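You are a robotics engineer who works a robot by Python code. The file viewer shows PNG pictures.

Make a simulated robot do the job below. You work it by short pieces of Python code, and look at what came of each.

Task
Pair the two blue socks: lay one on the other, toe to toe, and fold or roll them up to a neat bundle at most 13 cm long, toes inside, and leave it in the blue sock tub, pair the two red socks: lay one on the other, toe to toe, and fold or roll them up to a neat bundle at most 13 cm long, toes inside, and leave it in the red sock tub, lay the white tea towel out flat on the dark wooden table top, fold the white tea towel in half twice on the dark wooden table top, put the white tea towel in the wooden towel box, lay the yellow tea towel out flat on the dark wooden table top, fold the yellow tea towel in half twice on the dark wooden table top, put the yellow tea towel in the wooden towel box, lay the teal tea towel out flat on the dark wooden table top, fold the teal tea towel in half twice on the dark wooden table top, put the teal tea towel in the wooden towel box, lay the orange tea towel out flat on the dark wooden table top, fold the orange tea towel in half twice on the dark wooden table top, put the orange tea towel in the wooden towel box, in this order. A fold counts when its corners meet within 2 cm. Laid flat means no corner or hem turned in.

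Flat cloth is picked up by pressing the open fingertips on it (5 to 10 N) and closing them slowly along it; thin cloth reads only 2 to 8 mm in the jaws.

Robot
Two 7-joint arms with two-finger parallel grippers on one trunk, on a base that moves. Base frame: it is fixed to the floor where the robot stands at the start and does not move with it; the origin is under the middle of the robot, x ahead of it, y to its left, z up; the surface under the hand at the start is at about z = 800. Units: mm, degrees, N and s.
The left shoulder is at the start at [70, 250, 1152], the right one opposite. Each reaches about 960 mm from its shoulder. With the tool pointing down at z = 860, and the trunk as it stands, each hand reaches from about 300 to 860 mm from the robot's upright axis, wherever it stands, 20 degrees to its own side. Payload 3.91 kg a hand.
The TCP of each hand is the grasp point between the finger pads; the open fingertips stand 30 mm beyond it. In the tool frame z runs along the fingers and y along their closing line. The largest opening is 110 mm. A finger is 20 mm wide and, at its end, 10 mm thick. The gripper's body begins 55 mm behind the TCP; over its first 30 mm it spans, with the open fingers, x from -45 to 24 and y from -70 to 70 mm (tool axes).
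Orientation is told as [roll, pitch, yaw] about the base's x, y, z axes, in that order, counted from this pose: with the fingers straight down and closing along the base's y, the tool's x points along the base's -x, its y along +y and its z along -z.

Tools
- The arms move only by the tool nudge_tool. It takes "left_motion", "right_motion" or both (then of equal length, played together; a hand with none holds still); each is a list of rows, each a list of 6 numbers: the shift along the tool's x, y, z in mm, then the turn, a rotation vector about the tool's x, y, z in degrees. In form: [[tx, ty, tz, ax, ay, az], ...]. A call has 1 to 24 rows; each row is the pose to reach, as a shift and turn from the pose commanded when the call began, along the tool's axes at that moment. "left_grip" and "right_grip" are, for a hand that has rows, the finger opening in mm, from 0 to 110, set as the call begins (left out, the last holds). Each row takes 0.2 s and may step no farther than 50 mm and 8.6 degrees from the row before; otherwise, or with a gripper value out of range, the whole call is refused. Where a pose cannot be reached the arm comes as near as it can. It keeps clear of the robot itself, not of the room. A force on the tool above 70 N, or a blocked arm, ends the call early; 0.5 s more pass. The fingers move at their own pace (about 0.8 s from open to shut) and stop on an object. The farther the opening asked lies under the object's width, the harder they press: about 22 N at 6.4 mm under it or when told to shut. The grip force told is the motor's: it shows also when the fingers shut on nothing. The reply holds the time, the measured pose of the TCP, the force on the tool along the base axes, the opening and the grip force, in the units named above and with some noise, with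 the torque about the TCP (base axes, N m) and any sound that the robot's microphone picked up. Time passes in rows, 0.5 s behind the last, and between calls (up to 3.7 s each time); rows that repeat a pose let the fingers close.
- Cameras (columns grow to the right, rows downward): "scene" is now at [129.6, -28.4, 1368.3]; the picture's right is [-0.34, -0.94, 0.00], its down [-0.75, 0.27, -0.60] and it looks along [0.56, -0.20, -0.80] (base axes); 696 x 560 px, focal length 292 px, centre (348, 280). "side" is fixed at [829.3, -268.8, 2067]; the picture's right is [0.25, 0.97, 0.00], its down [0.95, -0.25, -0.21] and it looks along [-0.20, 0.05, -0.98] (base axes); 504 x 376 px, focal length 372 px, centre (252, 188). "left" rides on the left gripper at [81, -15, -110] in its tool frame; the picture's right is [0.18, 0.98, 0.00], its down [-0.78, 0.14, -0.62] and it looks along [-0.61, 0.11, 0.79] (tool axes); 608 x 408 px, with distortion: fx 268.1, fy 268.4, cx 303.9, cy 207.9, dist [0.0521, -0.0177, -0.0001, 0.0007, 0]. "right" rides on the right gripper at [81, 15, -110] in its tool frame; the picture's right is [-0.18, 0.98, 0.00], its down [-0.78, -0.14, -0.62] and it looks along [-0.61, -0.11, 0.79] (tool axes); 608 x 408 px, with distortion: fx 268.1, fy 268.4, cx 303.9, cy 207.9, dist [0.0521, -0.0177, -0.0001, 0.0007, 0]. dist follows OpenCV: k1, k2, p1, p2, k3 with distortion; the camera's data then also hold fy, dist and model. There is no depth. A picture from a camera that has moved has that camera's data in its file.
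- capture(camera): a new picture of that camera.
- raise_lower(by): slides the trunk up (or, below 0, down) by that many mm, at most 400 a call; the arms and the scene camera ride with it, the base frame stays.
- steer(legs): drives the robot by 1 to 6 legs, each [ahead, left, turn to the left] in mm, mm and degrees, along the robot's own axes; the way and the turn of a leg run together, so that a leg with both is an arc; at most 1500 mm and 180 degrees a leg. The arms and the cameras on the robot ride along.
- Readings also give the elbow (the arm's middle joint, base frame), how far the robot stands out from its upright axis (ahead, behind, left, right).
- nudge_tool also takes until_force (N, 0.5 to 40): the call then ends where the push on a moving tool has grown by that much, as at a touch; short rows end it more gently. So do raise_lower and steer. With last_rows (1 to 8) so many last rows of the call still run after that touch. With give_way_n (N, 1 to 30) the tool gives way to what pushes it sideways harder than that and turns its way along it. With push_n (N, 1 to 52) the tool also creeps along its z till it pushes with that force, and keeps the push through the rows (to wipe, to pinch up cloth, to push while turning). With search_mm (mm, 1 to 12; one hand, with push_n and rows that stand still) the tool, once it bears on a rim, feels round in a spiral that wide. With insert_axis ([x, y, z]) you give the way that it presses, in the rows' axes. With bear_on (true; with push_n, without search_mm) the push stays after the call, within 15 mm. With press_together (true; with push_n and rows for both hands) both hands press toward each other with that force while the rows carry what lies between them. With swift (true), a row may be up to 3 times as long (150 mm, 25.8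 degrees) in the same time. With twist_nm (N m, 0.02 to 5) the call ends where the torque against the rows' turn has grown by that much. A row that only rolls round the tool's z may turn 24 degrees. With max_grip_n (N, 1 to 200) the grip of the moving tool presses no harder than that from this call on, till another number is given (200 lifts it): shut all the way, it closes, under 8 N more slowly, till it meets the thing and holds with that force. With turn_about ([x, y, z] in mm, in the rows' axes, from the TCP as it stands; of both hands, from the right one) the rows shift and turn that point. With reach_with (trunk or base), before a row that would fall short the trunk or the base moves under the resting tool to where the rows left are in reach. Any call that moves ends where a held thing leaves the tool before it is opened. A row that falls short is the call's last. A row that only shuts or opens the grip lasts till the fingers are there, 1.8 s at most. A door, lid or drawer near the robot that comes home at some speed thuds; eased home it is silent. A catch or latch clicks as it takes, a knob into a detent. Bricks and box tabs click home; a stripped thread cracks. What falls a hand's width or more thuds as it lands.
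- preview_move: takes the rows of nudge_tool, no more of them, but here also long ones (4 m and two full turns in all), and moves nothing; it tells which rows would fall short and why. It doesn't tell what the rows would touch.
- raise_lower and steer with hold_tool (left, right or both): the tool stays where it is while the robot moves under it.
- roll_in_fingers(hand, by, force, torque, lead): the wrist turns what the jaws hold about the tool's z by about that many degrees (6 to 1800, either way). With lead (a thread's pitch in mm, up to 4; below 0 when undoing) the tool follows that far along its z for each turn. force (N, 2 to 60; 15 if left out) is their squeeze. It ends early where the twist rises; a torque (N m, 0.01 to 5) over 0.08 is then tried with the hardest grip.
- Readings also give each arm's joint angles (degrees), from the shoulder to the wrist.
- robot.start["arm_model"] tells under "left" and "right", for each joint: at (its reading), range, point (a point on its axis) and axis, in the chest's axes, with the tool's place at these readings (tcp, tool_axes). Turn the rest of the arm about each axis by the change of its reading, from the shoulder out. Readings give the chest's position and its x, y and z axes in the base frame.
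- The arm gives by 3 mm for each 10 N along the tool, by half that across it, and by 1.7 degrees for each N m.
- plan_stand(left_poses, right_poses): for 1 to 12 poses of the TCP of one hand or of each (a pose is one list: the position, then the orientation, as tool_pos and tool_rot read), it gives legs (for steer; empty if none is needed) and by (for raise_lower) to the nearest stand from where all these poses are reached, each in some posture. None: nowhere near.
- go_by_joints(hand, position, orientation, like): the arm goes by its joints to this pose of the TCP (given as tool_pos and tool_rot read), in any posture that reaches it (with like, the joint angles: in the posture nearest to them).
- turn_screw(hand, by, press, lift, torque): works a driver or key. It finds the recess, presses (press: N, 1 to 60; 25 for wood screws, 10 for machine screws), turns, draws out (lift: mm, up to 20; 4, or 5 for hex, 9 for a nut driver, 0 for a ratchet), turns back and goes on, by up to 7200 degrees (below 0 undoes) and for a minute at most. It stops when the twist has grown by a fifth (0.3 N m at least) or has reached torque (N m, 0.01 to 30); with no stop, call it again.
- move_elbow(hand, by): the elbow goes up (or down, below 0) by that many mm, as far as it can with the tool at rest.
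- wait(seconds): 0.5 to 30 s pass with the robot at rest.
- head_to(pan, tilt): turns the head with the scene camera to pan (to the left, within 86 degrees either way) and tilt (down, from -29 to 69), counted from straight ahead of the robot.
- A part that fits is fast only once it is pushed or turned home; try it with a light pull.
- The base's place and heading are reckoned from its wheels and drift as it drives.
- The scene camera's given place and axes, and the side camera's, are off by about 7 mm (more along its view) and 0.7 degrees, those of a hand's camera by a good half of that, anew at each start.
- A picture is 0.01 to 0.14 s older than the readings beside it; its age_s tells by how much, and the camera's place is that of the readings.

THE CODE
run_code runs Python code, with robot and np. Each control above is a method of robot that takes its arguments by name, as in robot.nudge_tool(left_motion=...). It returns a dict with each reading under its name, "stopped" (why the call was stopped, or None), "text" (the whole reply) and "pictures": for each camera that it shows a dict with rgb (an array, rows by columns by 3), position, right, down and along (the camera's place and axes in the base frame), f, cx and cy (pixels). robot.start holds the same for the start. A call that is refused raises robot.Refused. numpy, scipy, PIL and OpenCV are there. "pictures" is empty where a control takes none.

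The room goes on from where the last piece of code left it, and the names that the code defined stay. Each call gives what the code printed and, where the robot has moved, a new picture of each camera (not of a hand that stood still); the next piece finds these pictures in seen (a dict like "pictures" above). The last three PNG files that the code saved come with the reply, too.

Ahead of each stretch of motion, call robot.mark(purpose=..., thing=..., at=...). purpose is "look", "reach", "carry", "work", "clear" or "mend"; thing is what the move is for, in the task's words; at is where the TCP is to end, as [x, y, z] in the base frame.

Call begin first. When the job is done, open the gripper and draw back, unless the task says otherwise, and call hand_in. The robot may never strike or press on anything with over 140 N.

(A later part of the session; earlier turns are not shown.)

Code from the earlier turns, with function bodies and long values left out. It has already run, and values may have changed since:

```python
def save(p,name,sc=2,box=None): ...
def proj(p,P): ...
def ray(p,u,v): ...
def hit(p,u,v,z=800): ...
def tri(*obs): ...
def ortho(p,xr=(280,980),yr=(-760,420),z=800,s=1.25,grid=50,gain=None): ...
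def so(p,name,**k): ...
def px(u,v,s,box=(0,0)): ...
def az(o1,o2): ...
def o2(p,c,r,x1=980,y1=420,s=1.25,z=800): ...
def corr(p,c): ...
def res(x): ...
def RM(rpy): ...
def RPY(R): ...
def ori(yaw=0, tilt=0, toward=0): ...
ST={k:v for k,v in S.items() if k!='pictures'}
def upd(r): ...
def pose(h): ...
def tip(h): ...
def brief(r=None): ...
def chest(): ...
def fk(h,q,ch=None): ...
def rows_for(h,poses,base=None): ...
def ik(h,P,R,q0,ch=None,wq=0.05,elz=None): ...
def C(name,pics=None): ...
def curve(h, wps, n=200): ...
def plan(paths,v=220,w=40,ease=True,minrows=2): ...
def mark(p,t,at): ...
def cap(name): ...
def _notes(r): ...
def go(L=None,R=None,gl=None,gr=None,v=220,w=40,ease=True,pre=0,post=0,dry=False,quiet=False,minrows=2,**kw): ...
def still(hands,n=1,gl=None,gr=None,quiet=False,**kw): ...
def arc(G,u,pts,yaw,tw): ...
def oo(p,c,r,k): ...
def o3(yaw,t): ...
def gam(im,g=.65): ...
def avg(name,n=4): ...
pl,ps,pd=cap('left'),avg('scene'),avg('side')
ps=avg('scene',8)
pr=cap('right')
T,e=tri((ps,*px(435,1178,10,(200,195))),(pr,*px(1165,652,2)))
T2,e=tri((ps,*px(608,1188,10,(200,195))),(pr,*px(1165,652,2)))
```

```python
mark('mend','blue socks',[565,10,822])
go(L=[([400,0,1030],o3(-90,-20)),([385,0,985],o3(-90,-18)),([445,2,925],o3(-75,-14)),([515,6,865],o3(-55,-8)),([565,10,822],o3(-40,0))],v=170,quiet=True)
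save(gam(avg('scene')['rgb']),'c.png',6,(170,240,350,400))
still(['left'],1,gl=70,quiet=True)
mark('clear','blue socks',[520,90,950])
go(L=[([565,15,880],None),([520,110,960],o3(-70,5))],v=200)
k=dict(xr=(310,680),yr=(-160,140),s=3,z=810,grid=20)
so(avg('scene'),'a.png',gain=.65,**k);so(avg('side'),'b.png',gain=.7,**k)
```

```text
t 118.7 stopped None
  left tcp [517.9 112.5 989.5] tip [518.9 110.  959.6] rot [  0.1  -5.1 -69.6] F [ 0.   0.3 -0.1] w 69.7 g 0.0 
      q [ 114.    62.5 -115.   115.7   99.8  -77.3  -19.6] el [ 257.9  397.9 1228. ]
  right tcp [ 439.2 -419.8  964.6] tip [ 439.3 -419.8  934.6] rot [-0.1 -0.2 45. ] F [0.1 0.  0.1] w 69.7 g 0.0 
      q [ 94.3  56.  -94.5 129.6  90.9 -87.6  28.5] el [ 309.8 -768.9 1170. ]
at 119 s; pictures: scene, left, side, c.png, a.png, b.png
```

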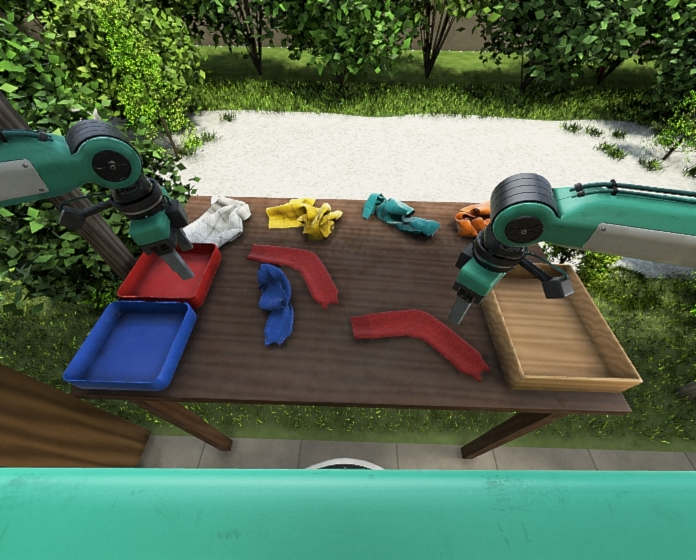

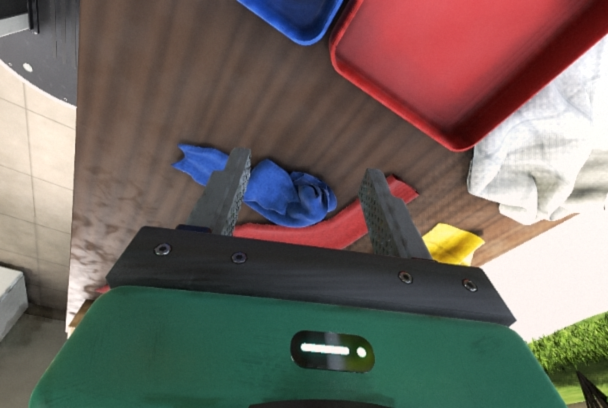

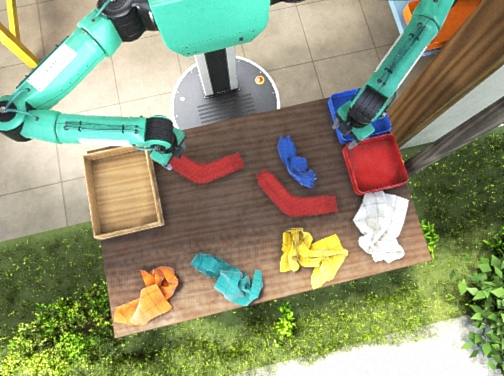

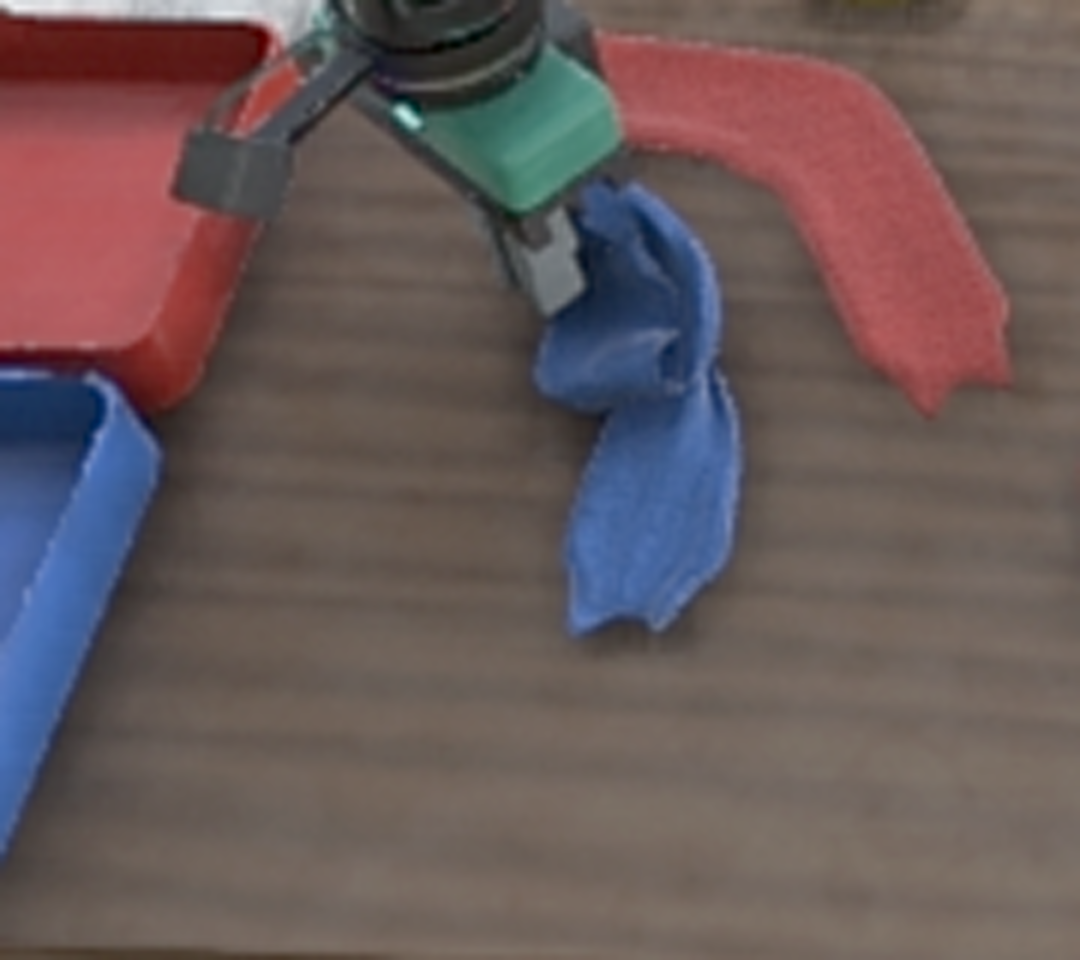

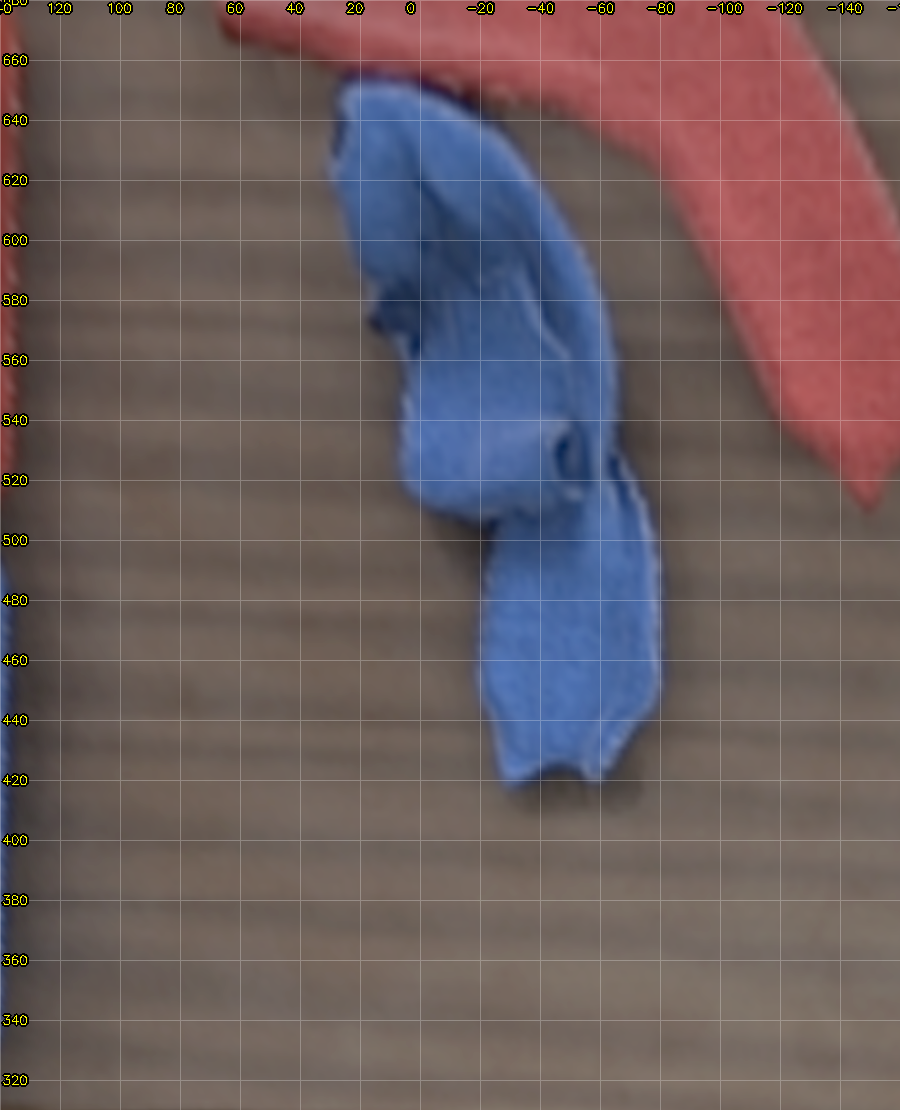

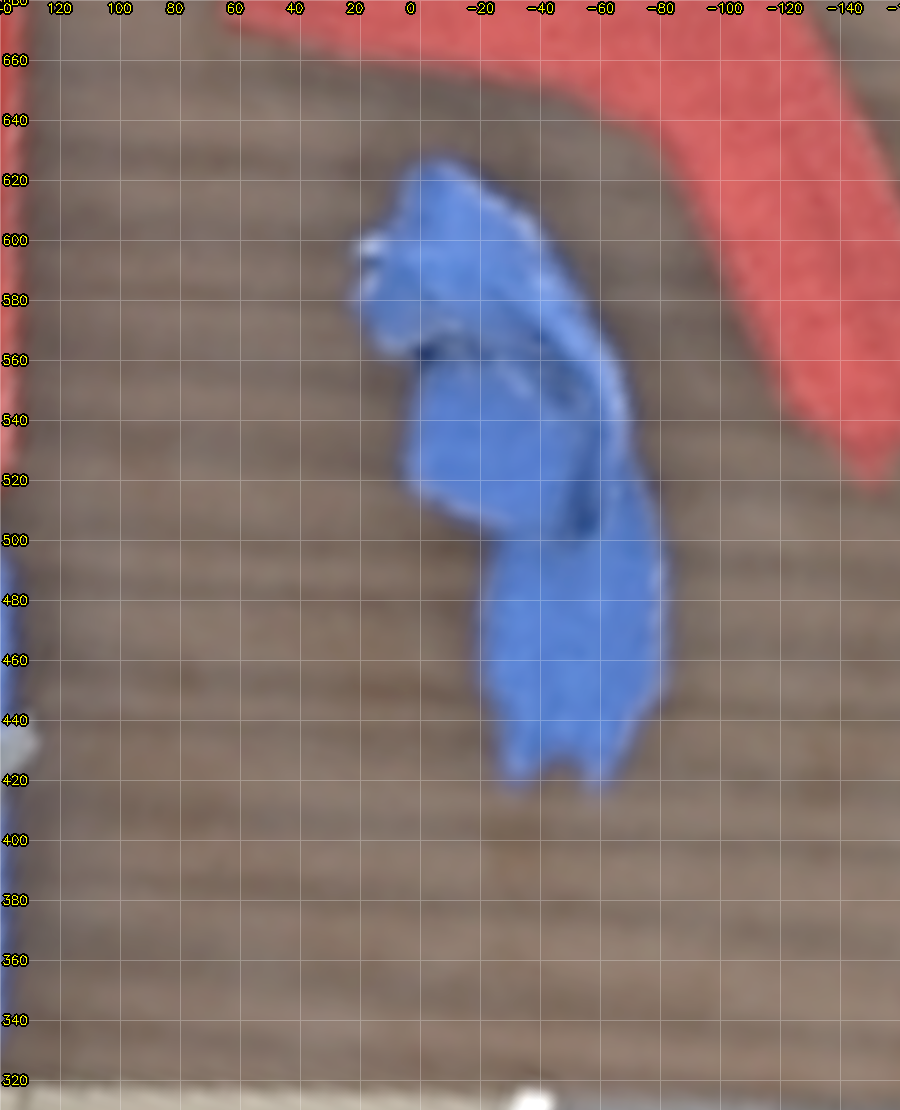

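```python
mark('mend','blue socks',[570,-15,880])
go(L=[([548,30,925],ori(-35)),([575,-15,885],ori(-5))],gl=60,v=160)
pl=avg('left');save(gam(pl['rgb']),'a.png',3.5,(170,0,450,260))
k=dict(xr=(460,660),yr=(-110,70),s=5,z=820,grid=20);so(pl,'b.png',gain=.7,**k)
```

```text
t 121.1 stopped None
  left tcp [575.1 -15.6 915.3] tip [575.1 -15.4 885.3] rot [ 0.4  0.  -5. ] F [ 0.   0.3 -0.2] w 59.8 g 0.0 
      q [ 106.4   37.2 -119.   103.9   98.4  -69.1   56.8] el [ 389.   279.1 1238. ]
  right tcp [ 438.8 -420.2  964.7] tip [ 438.9 -420.2  934.7] rot [-0.1 -0.2 45. ] F [-0.1  0.1  0.3] w 69.7 g 0.0 
      q [ 94.3  56.  -94.5 129.7  90.8 -87.5  28.6] el [ 309.9 -769.1 1171. ]
at 121 s; pictures: scene, left, side, a.png, b.png
```

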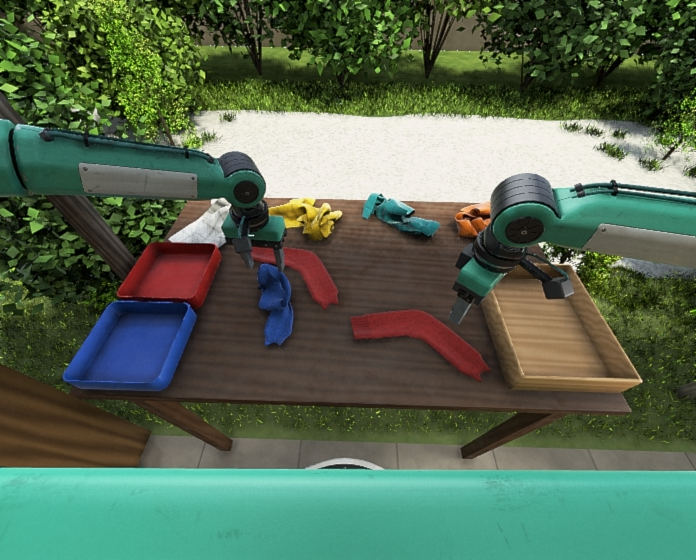

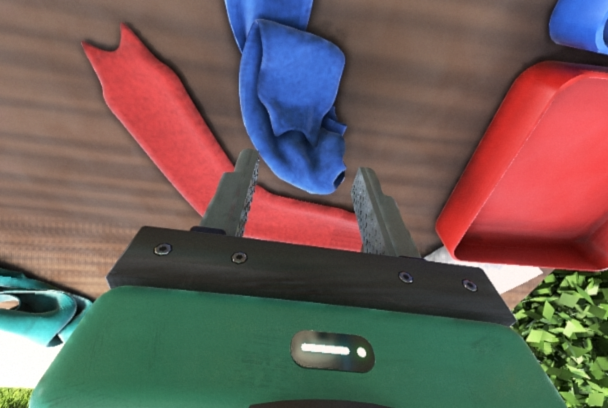

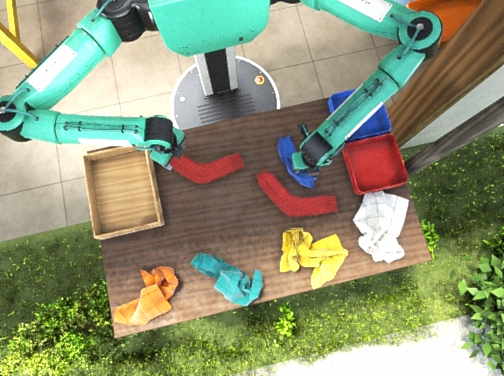

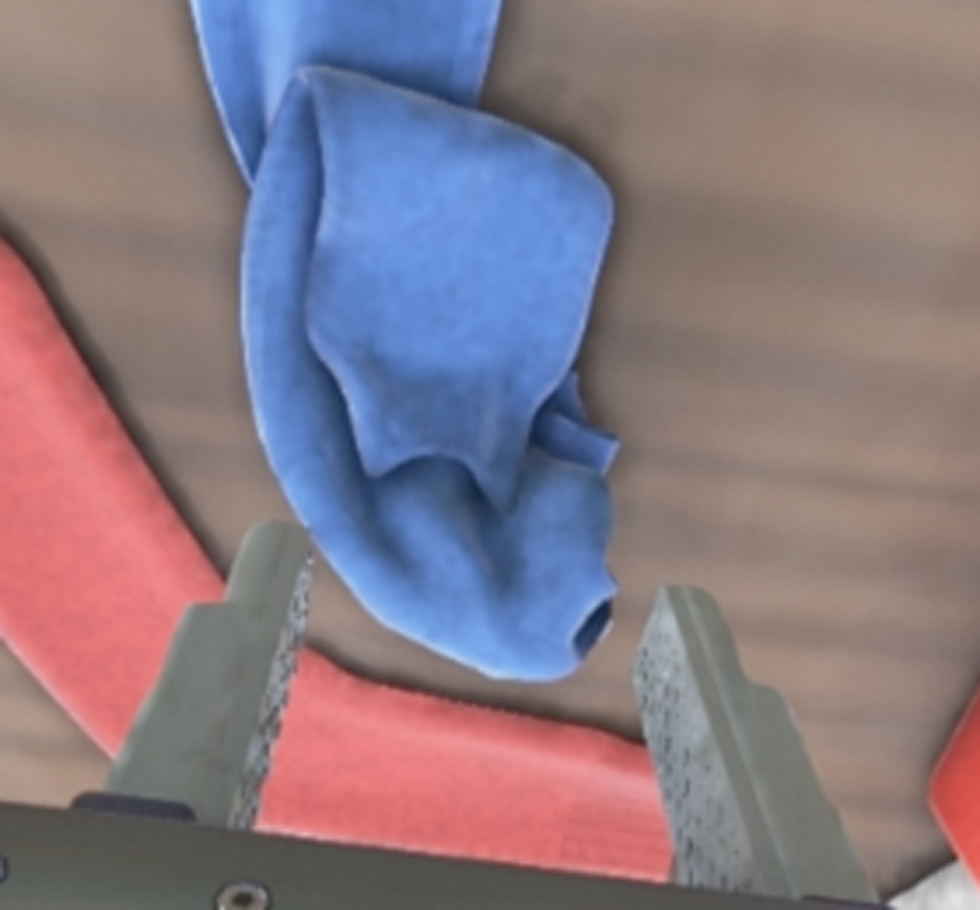

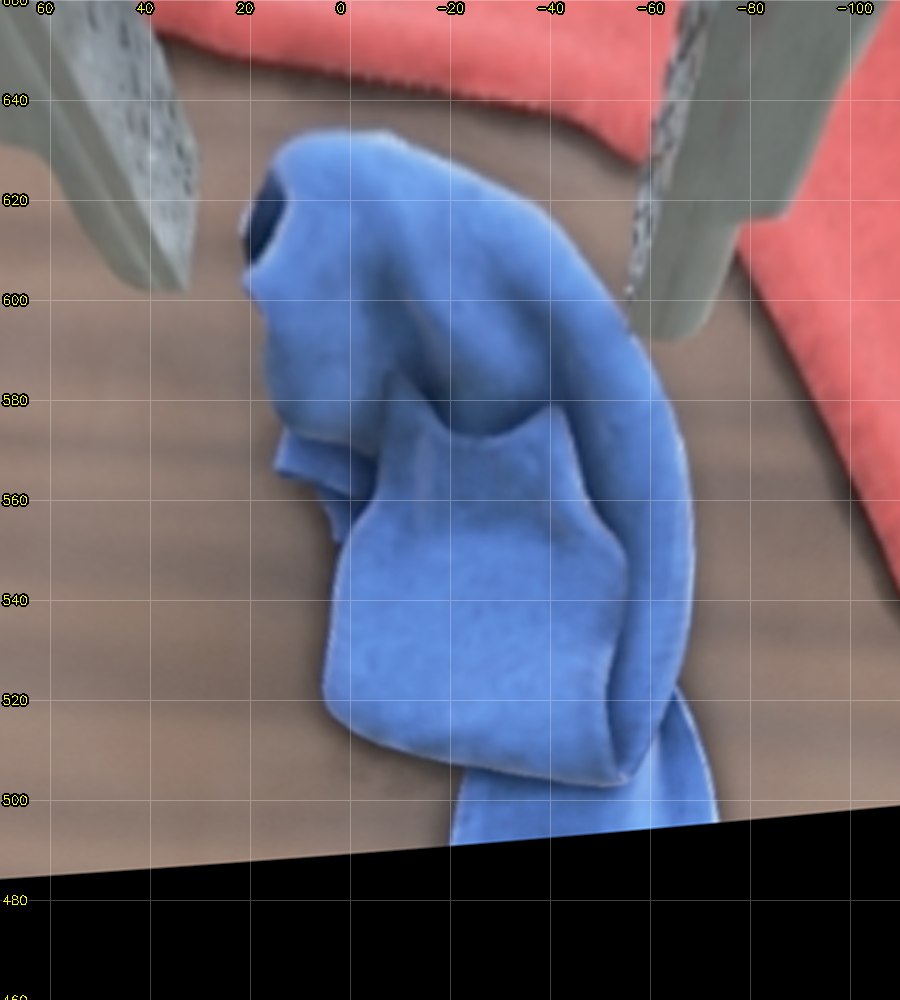

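```python
mark('mend','blue socks',[615,-10,803])
go(L=[([608,-10,862],ori(-2)),([615,-10,818],ori(0))],gl=84,v=120,quiet=True)
go(L=[([615,-10,792],None)],v=40,ease=False,until_force=2.5,quiet=True);print(tip('left'))
still(['left'],1,gl=0,quiet=True);print(ST['left_gripper_width'])
mark('mend','blue socks',[480,-10,1060])
go(L=[([595,-10,890],ori(0,12,0)),([530,-10,1000],ori(0,28,0)),([480,-10,1060],ori(0,35,0))],v=180)
pl,ps,pd=cap('left'),avg('scene'),avg('side')
save(gam(ps['rgb'],.55),'a.png',6,(160,170,330,370));save(gam(pd['rgb']),'b.png',8,(250,70,400,180));save(gam(pl['rgb'],.6),'c.png',2)
```

```text
NOTE ["stopped in row 4 (left hand): the force on the tool changed by as much as was asked; the commanded pose now lies on the row's line, as far along as the tool got"]
[614.6 -10.1 799.2]
5.2
t 128.0 stopped None
  left tcp [ 461.9  -11.2 1083.4] tip [ 479.2  -11.  1058.9] rot [  0.4 -35.2   0.1] F [ 0.3 -0.1 -0.6] w 5.2 g 22.3 
      q [ 128.9   49.6 -113.8  140.8   74.8  -75.6   92.9] el [ 289.   344.  1321.1]
  right tcp [ 439.  -419.9  964.6] tip [ 439.1 -419.9  934.6] rot [-0.1 -0.2 45. ] F [-0.1 -0.2  0.2] w 69.7 g 0.0 
      q [ 94.1  55.9 -94.6 129.5  90.7 -87.4  28.5] el [ 309.9 -769.1 1171. ]
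at 130 s; pictures: scene, left, side, a.png, b.png, c.png
```

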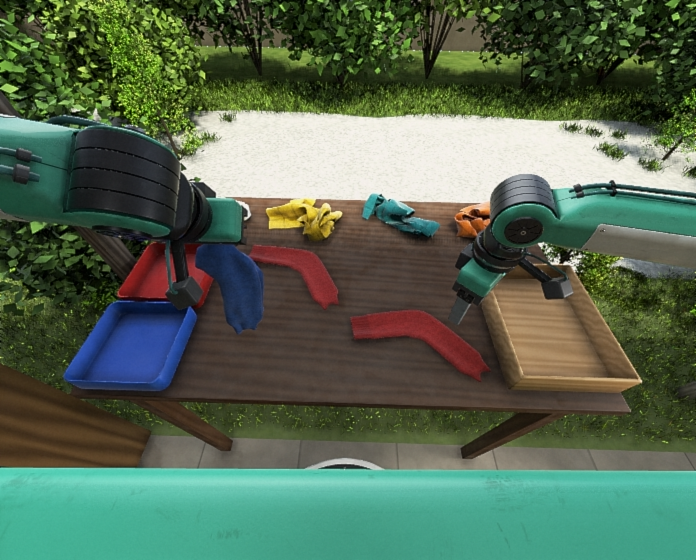

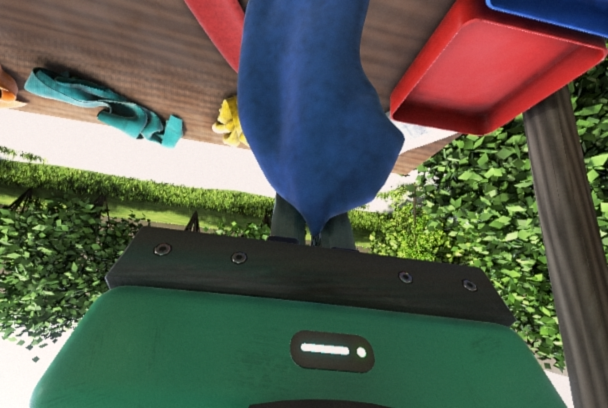

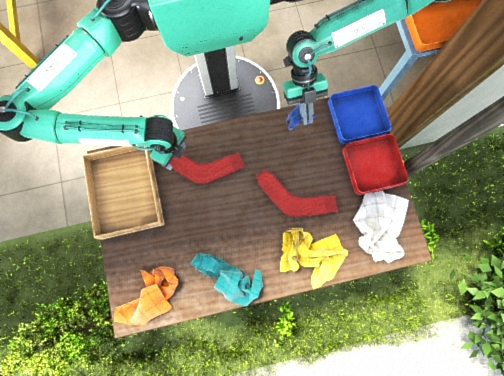

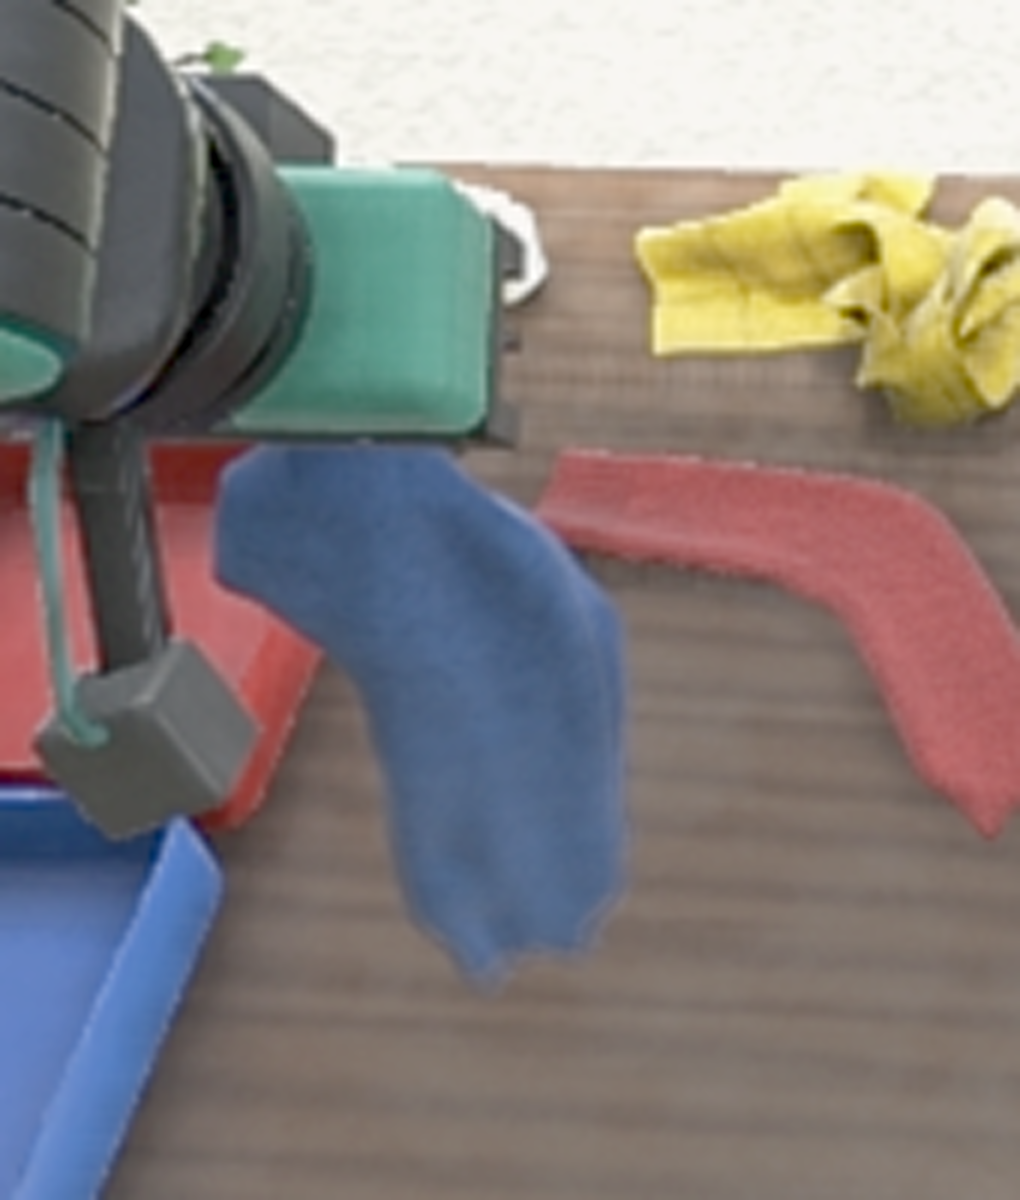

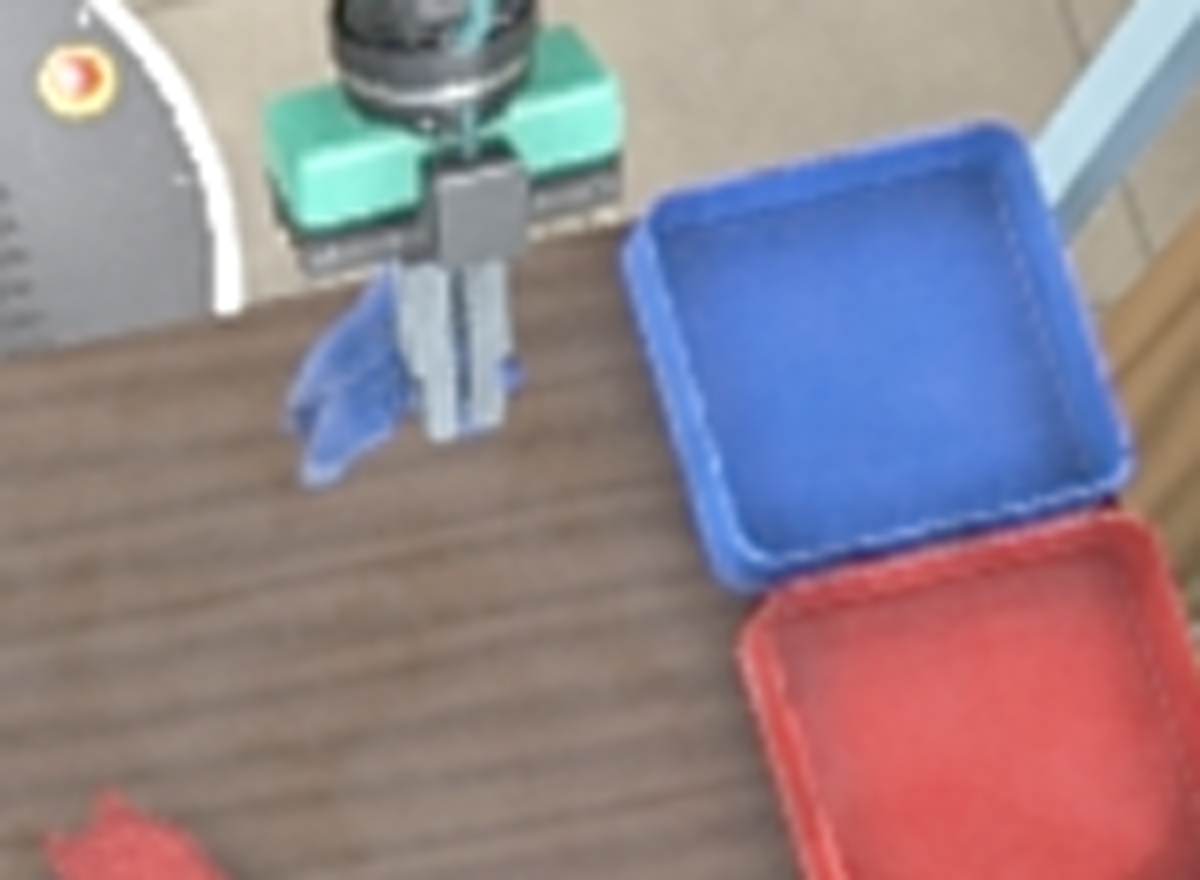

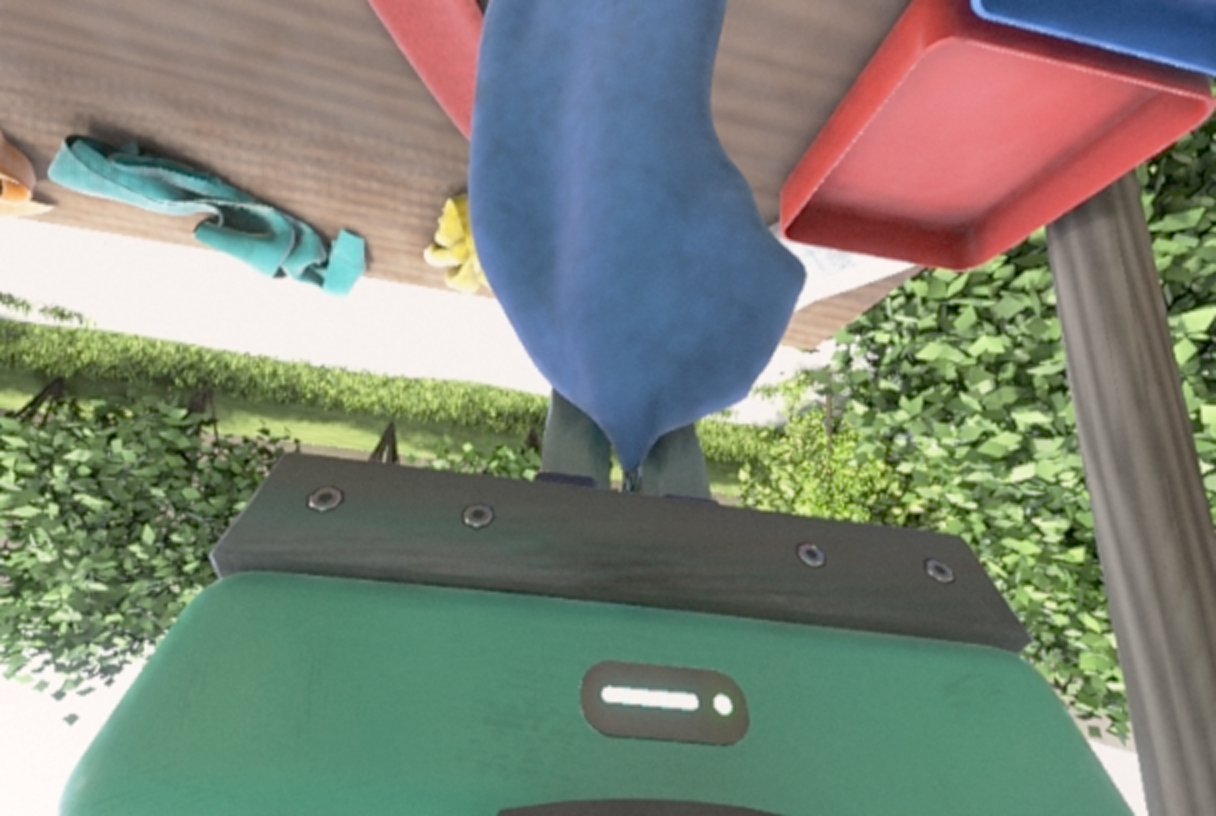

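```python
mark('mend','blue socks',[590,0,822])
go(L=[([440,-10,1005],ori(0,22,0)),([475,-10,935],ori(0,15,0)),([540,-5,865],ori(0,5,0)),([590,0,822],ori(0))],v=150,quiet=True)
still(['left'],1,gl=70,quiet=True)
mark('mend','blue socks',[440,-10,900])
go(L=[([588,0,880],None),([520,-5,915],ori(0,-8,0)),([440,-10,900],ori(0,-15,0))],v=180)
k=dict(xr=(310,680),yr=(-160,140),s=3,z=810,grid=20)
so(avg('scene'),'a.png',gain=.65,**k);so(avg('side'),'b.png',gain=.7,**k);so(cap('left'),'c.png',gain=.7,**k)
```

```text
t 135.3 stopped None
  left tcp [447.7  -9.6 929. ] tip [440.   -9.7 900. ] rot [-0.1 14.9  0.1] F [ 0.1  0.4 -0.1] w 69.7 g 0.1 
      q [ 108.9   43.2 -119.6  118.6  109.1  -74.5   66.6] el [ 361.   313.  1244.1]
  right tcp [ 439.  -420.   964.7] tip [ 439.1 -420.   934.7] rot [-0.1 -0.2 45. ] F [-0.1  0.   0.1] w 69.7 g 0.0 
      q [ 94.2  56.  -94.5 129.6  90.8 -87.5  28.5] el [ 309.9 -769.1 1171. ]
at 135 s; pictures: scene, left, side, a.png, b.png, c.png
```

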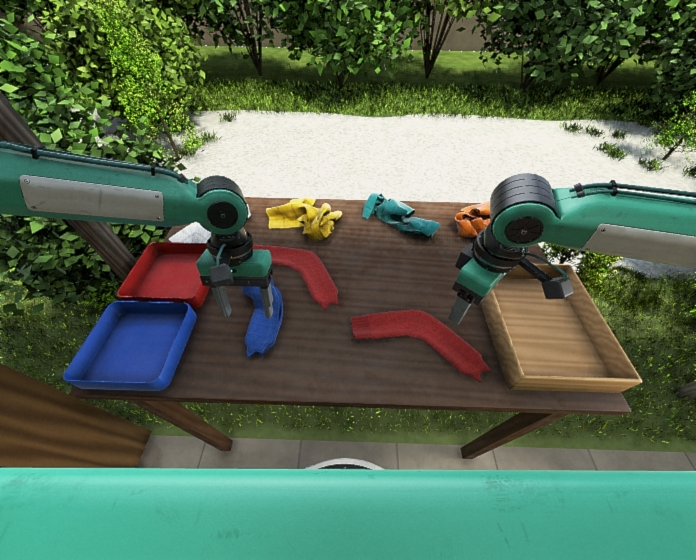

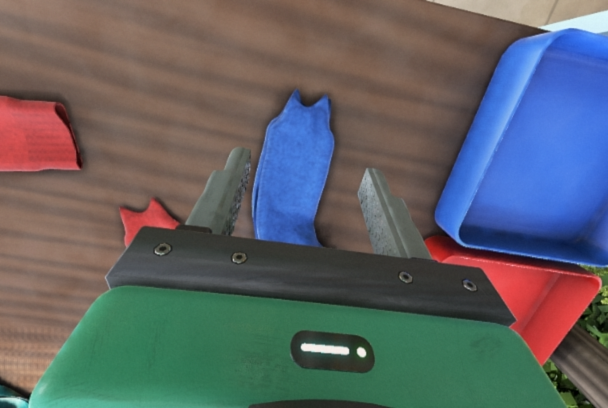

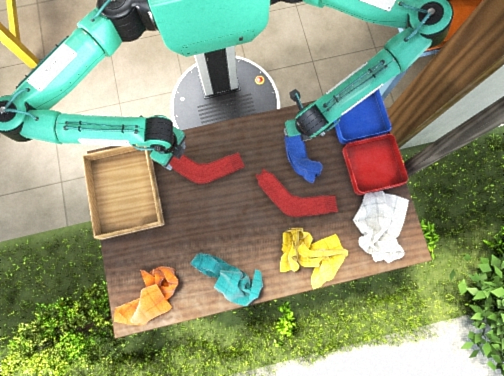

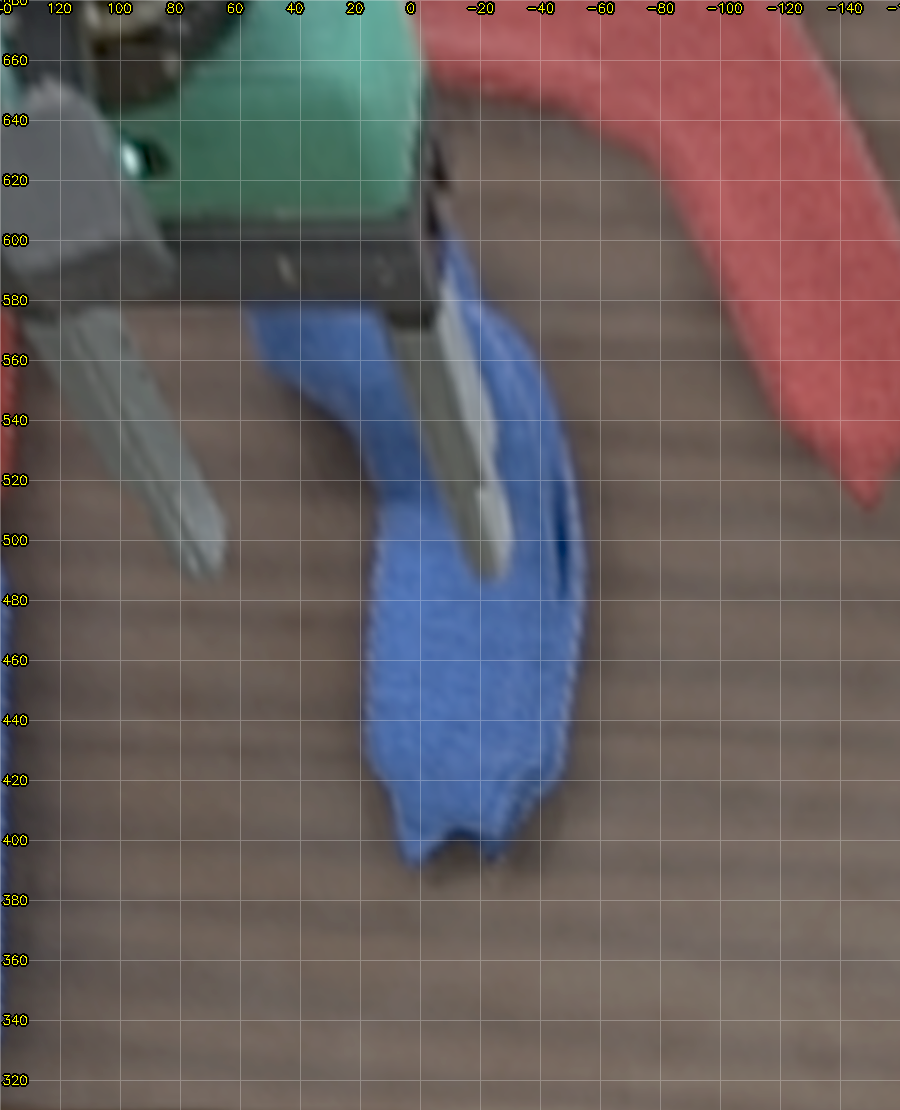

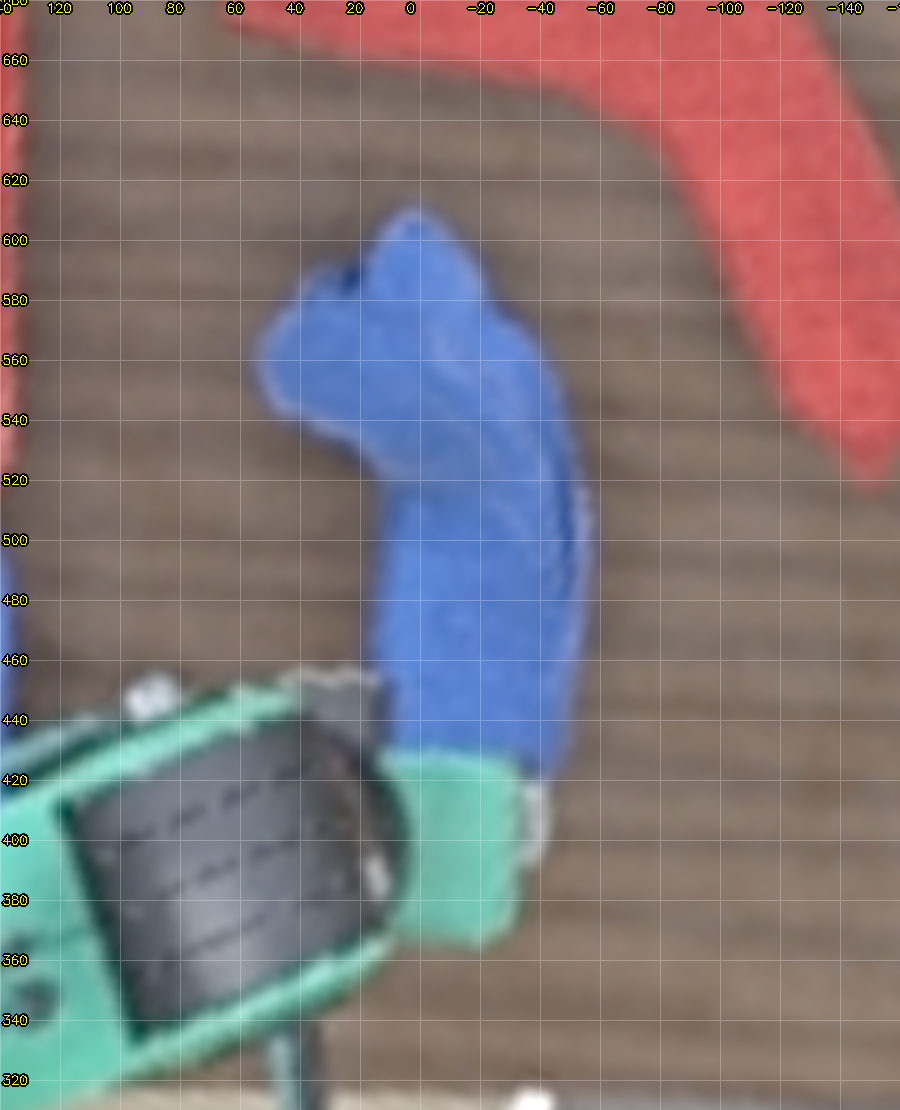

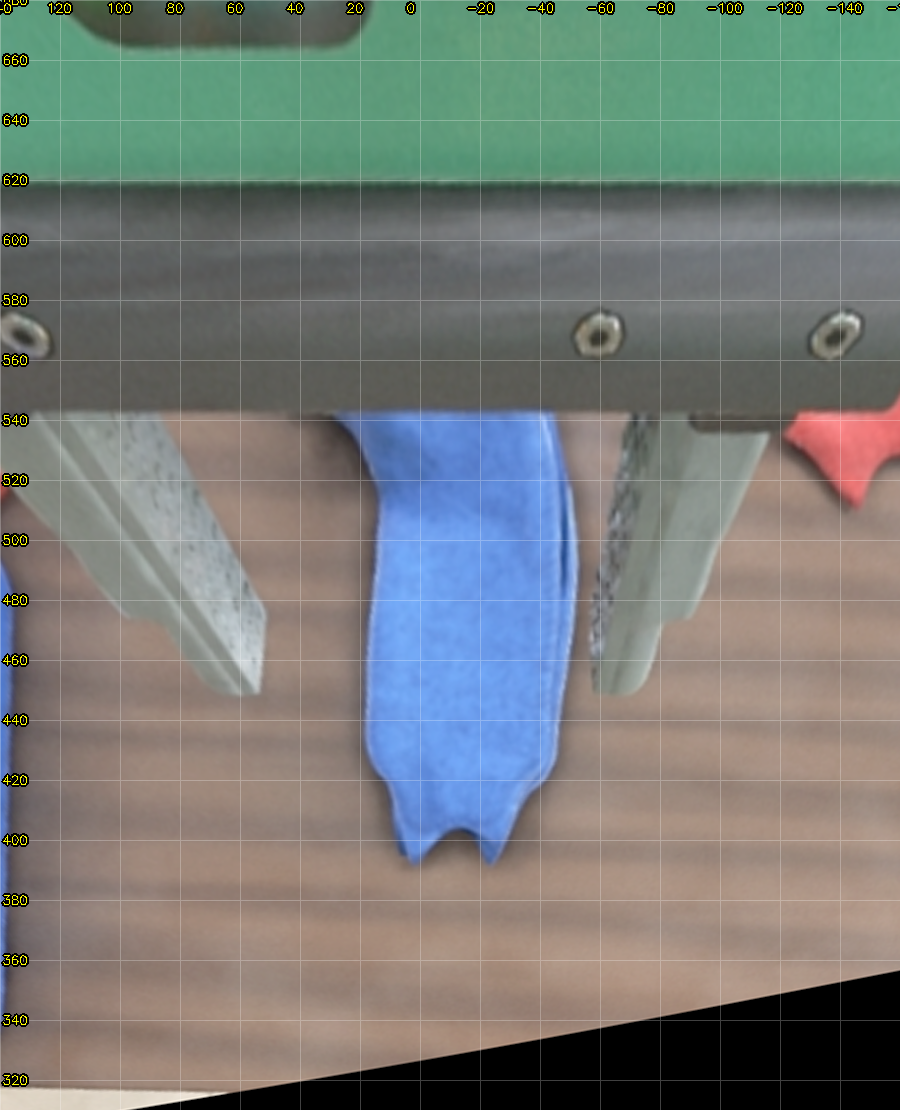

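```python
mark('reach','blue socks',[421,-13,803])
go(L=[([424,-12,860],ori(0,8,0)),([421,-13,819],ori(0,22,0))],gl=76,v=130,quiet=True)
go(L=[([421,-13,792],None)],v=40,ease=False,until_force=2.5,quiet=True);print(tip('left'))
still(['left'],1,gl=0,quiet=True);print(ST['left_gripper_width'])
mark('mend','blue socks',[580,0,1125])
wp=[([450,-12,890],ori(0,0,0)),([530,-6,1020],ori(0,-20,0)),([580,0,1125],ori(0,-25,0))]
r=go(L=wp,dry=True)
if 'every row' in r['text']: go(L=wp,v=180)
pl,ps,pd=cap('left'),avg('scene'),avg('side')
save(gam(ps['rgb'],.55),'a.png',5,(160,120,340,340));save(gam(pd['rgb']),'b.png',8,(250,100,400,210))
```

```text
NOTE ["stopped in row 4 (left hand): the force on the tool changed by as much as was asked; the commanded pose now lies on the row's line, as far along as the tool got"]
[420.7 -13.6 803.1]
7.3
10 rows; every row is in reach
t 146.5 stopped None
  left tcp [ 592.     0.5 1152.3] tip [ 579.5    0.5 1125. ] rot [-0.1 24.7 -0.2] F [ 0.1  0.4 -0.3] w 7.3 g 11.1 
      q [ 115.5   31.8 -105.4   78.4  129.3 -110.1   47.8] el [ 388.8  245.8 1300.9]
  right tcp [ 438.9 -420.2  964.6] tip [ 439.  -420.2  934.6] rot [-0.1 -0.2 45. ] F [-0.1  0.2  0. ] w 69.7 g 0.1 
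      q [ 94.3  56.  -94.5 129.7  90.8 -87.6  28.6] el [ 309.9 -769.1 1171. ]
at 149 s; pictures: scene, left, side, a.png, b.png
```

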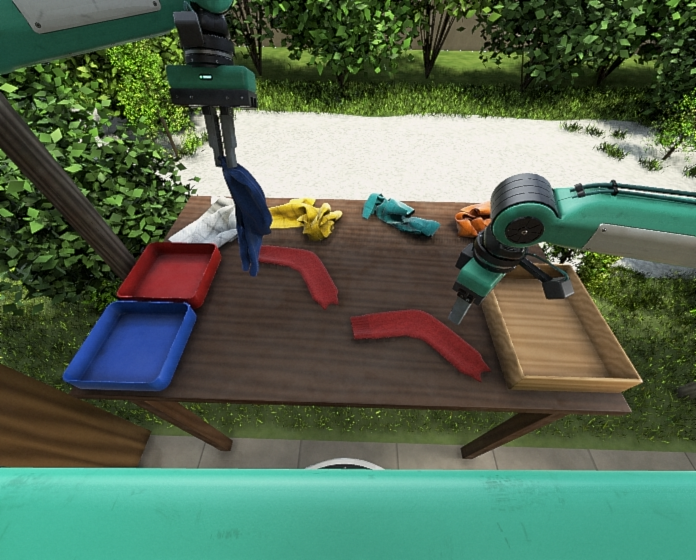

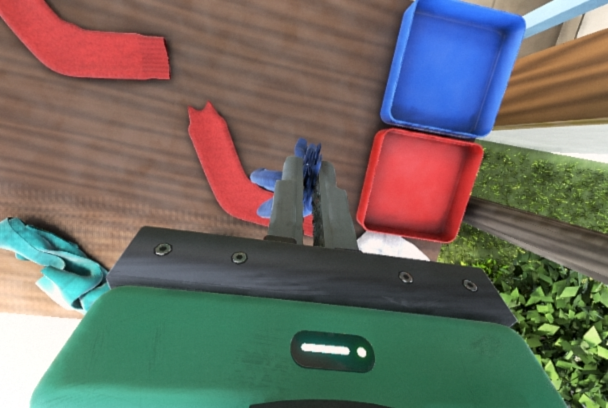

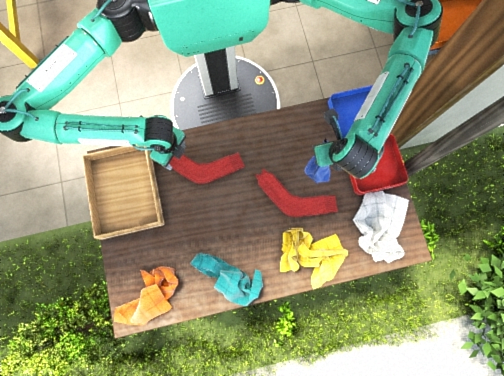

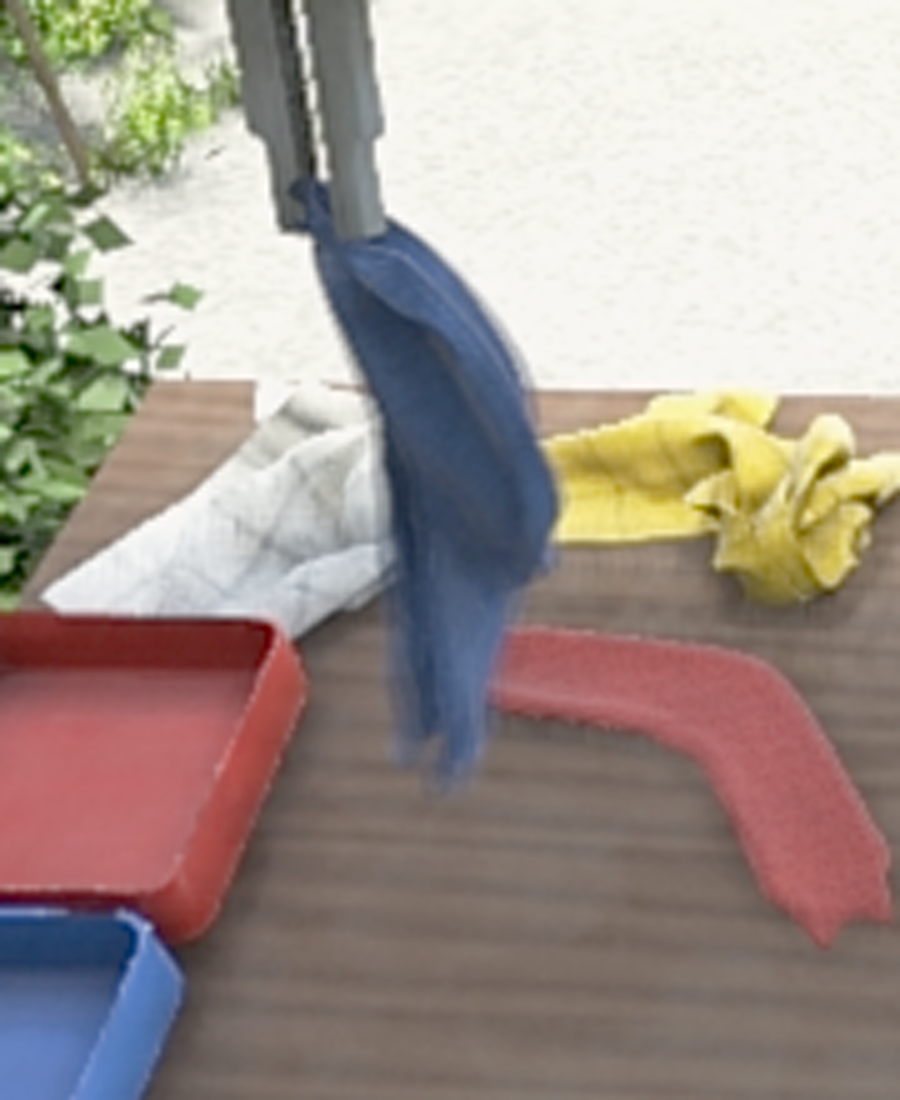

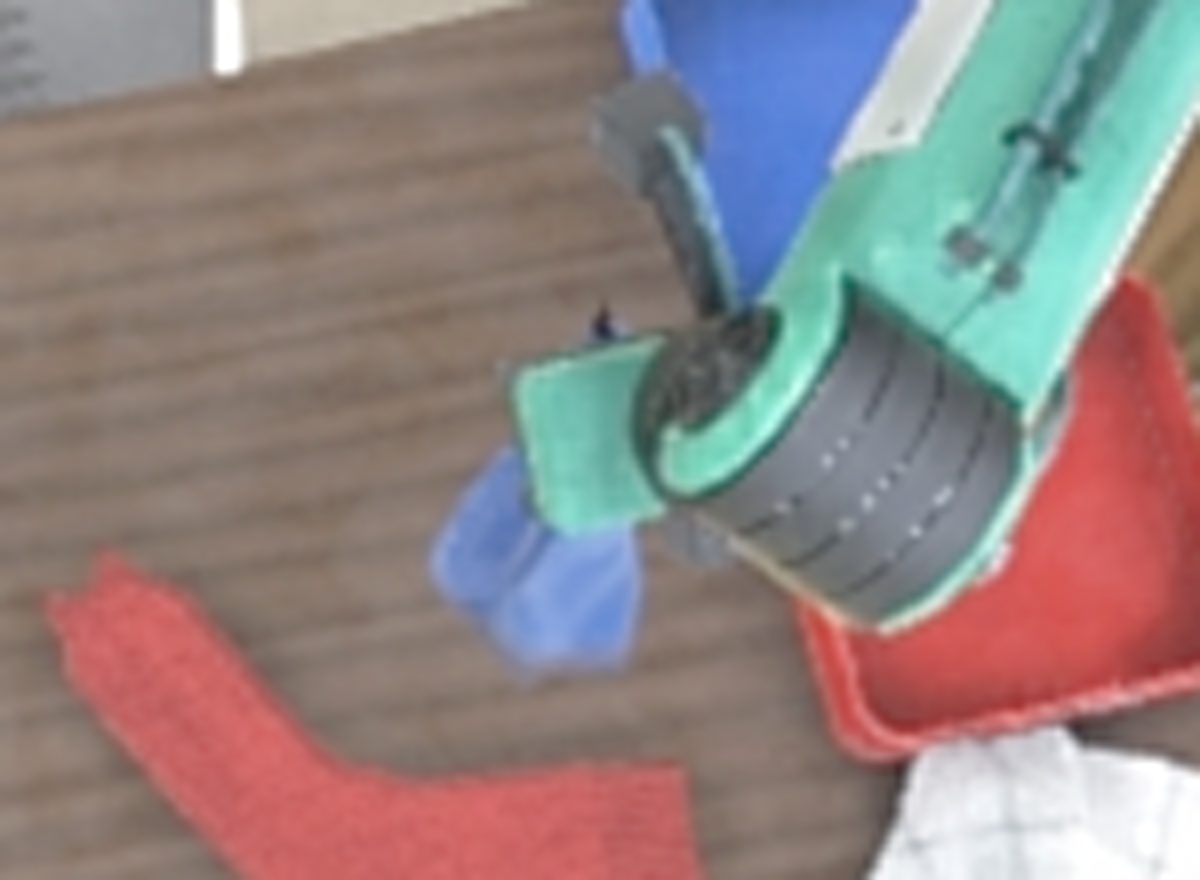

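```python
for i in range(2):
    pl,ps,pd=avg('left'),avg('scene'),avg('side')
save(gam(ps['rgb'],.5),'a.png',8,(200,150,300,290));save(gam(pd['rgb']),'b.png',14,(295,145,350,195));save(gam(pl['rgb'],.6),'c.png',7,(235,125,365,245))
```

```text
at 158 s; pictures: a.png, b.png, c.png
```

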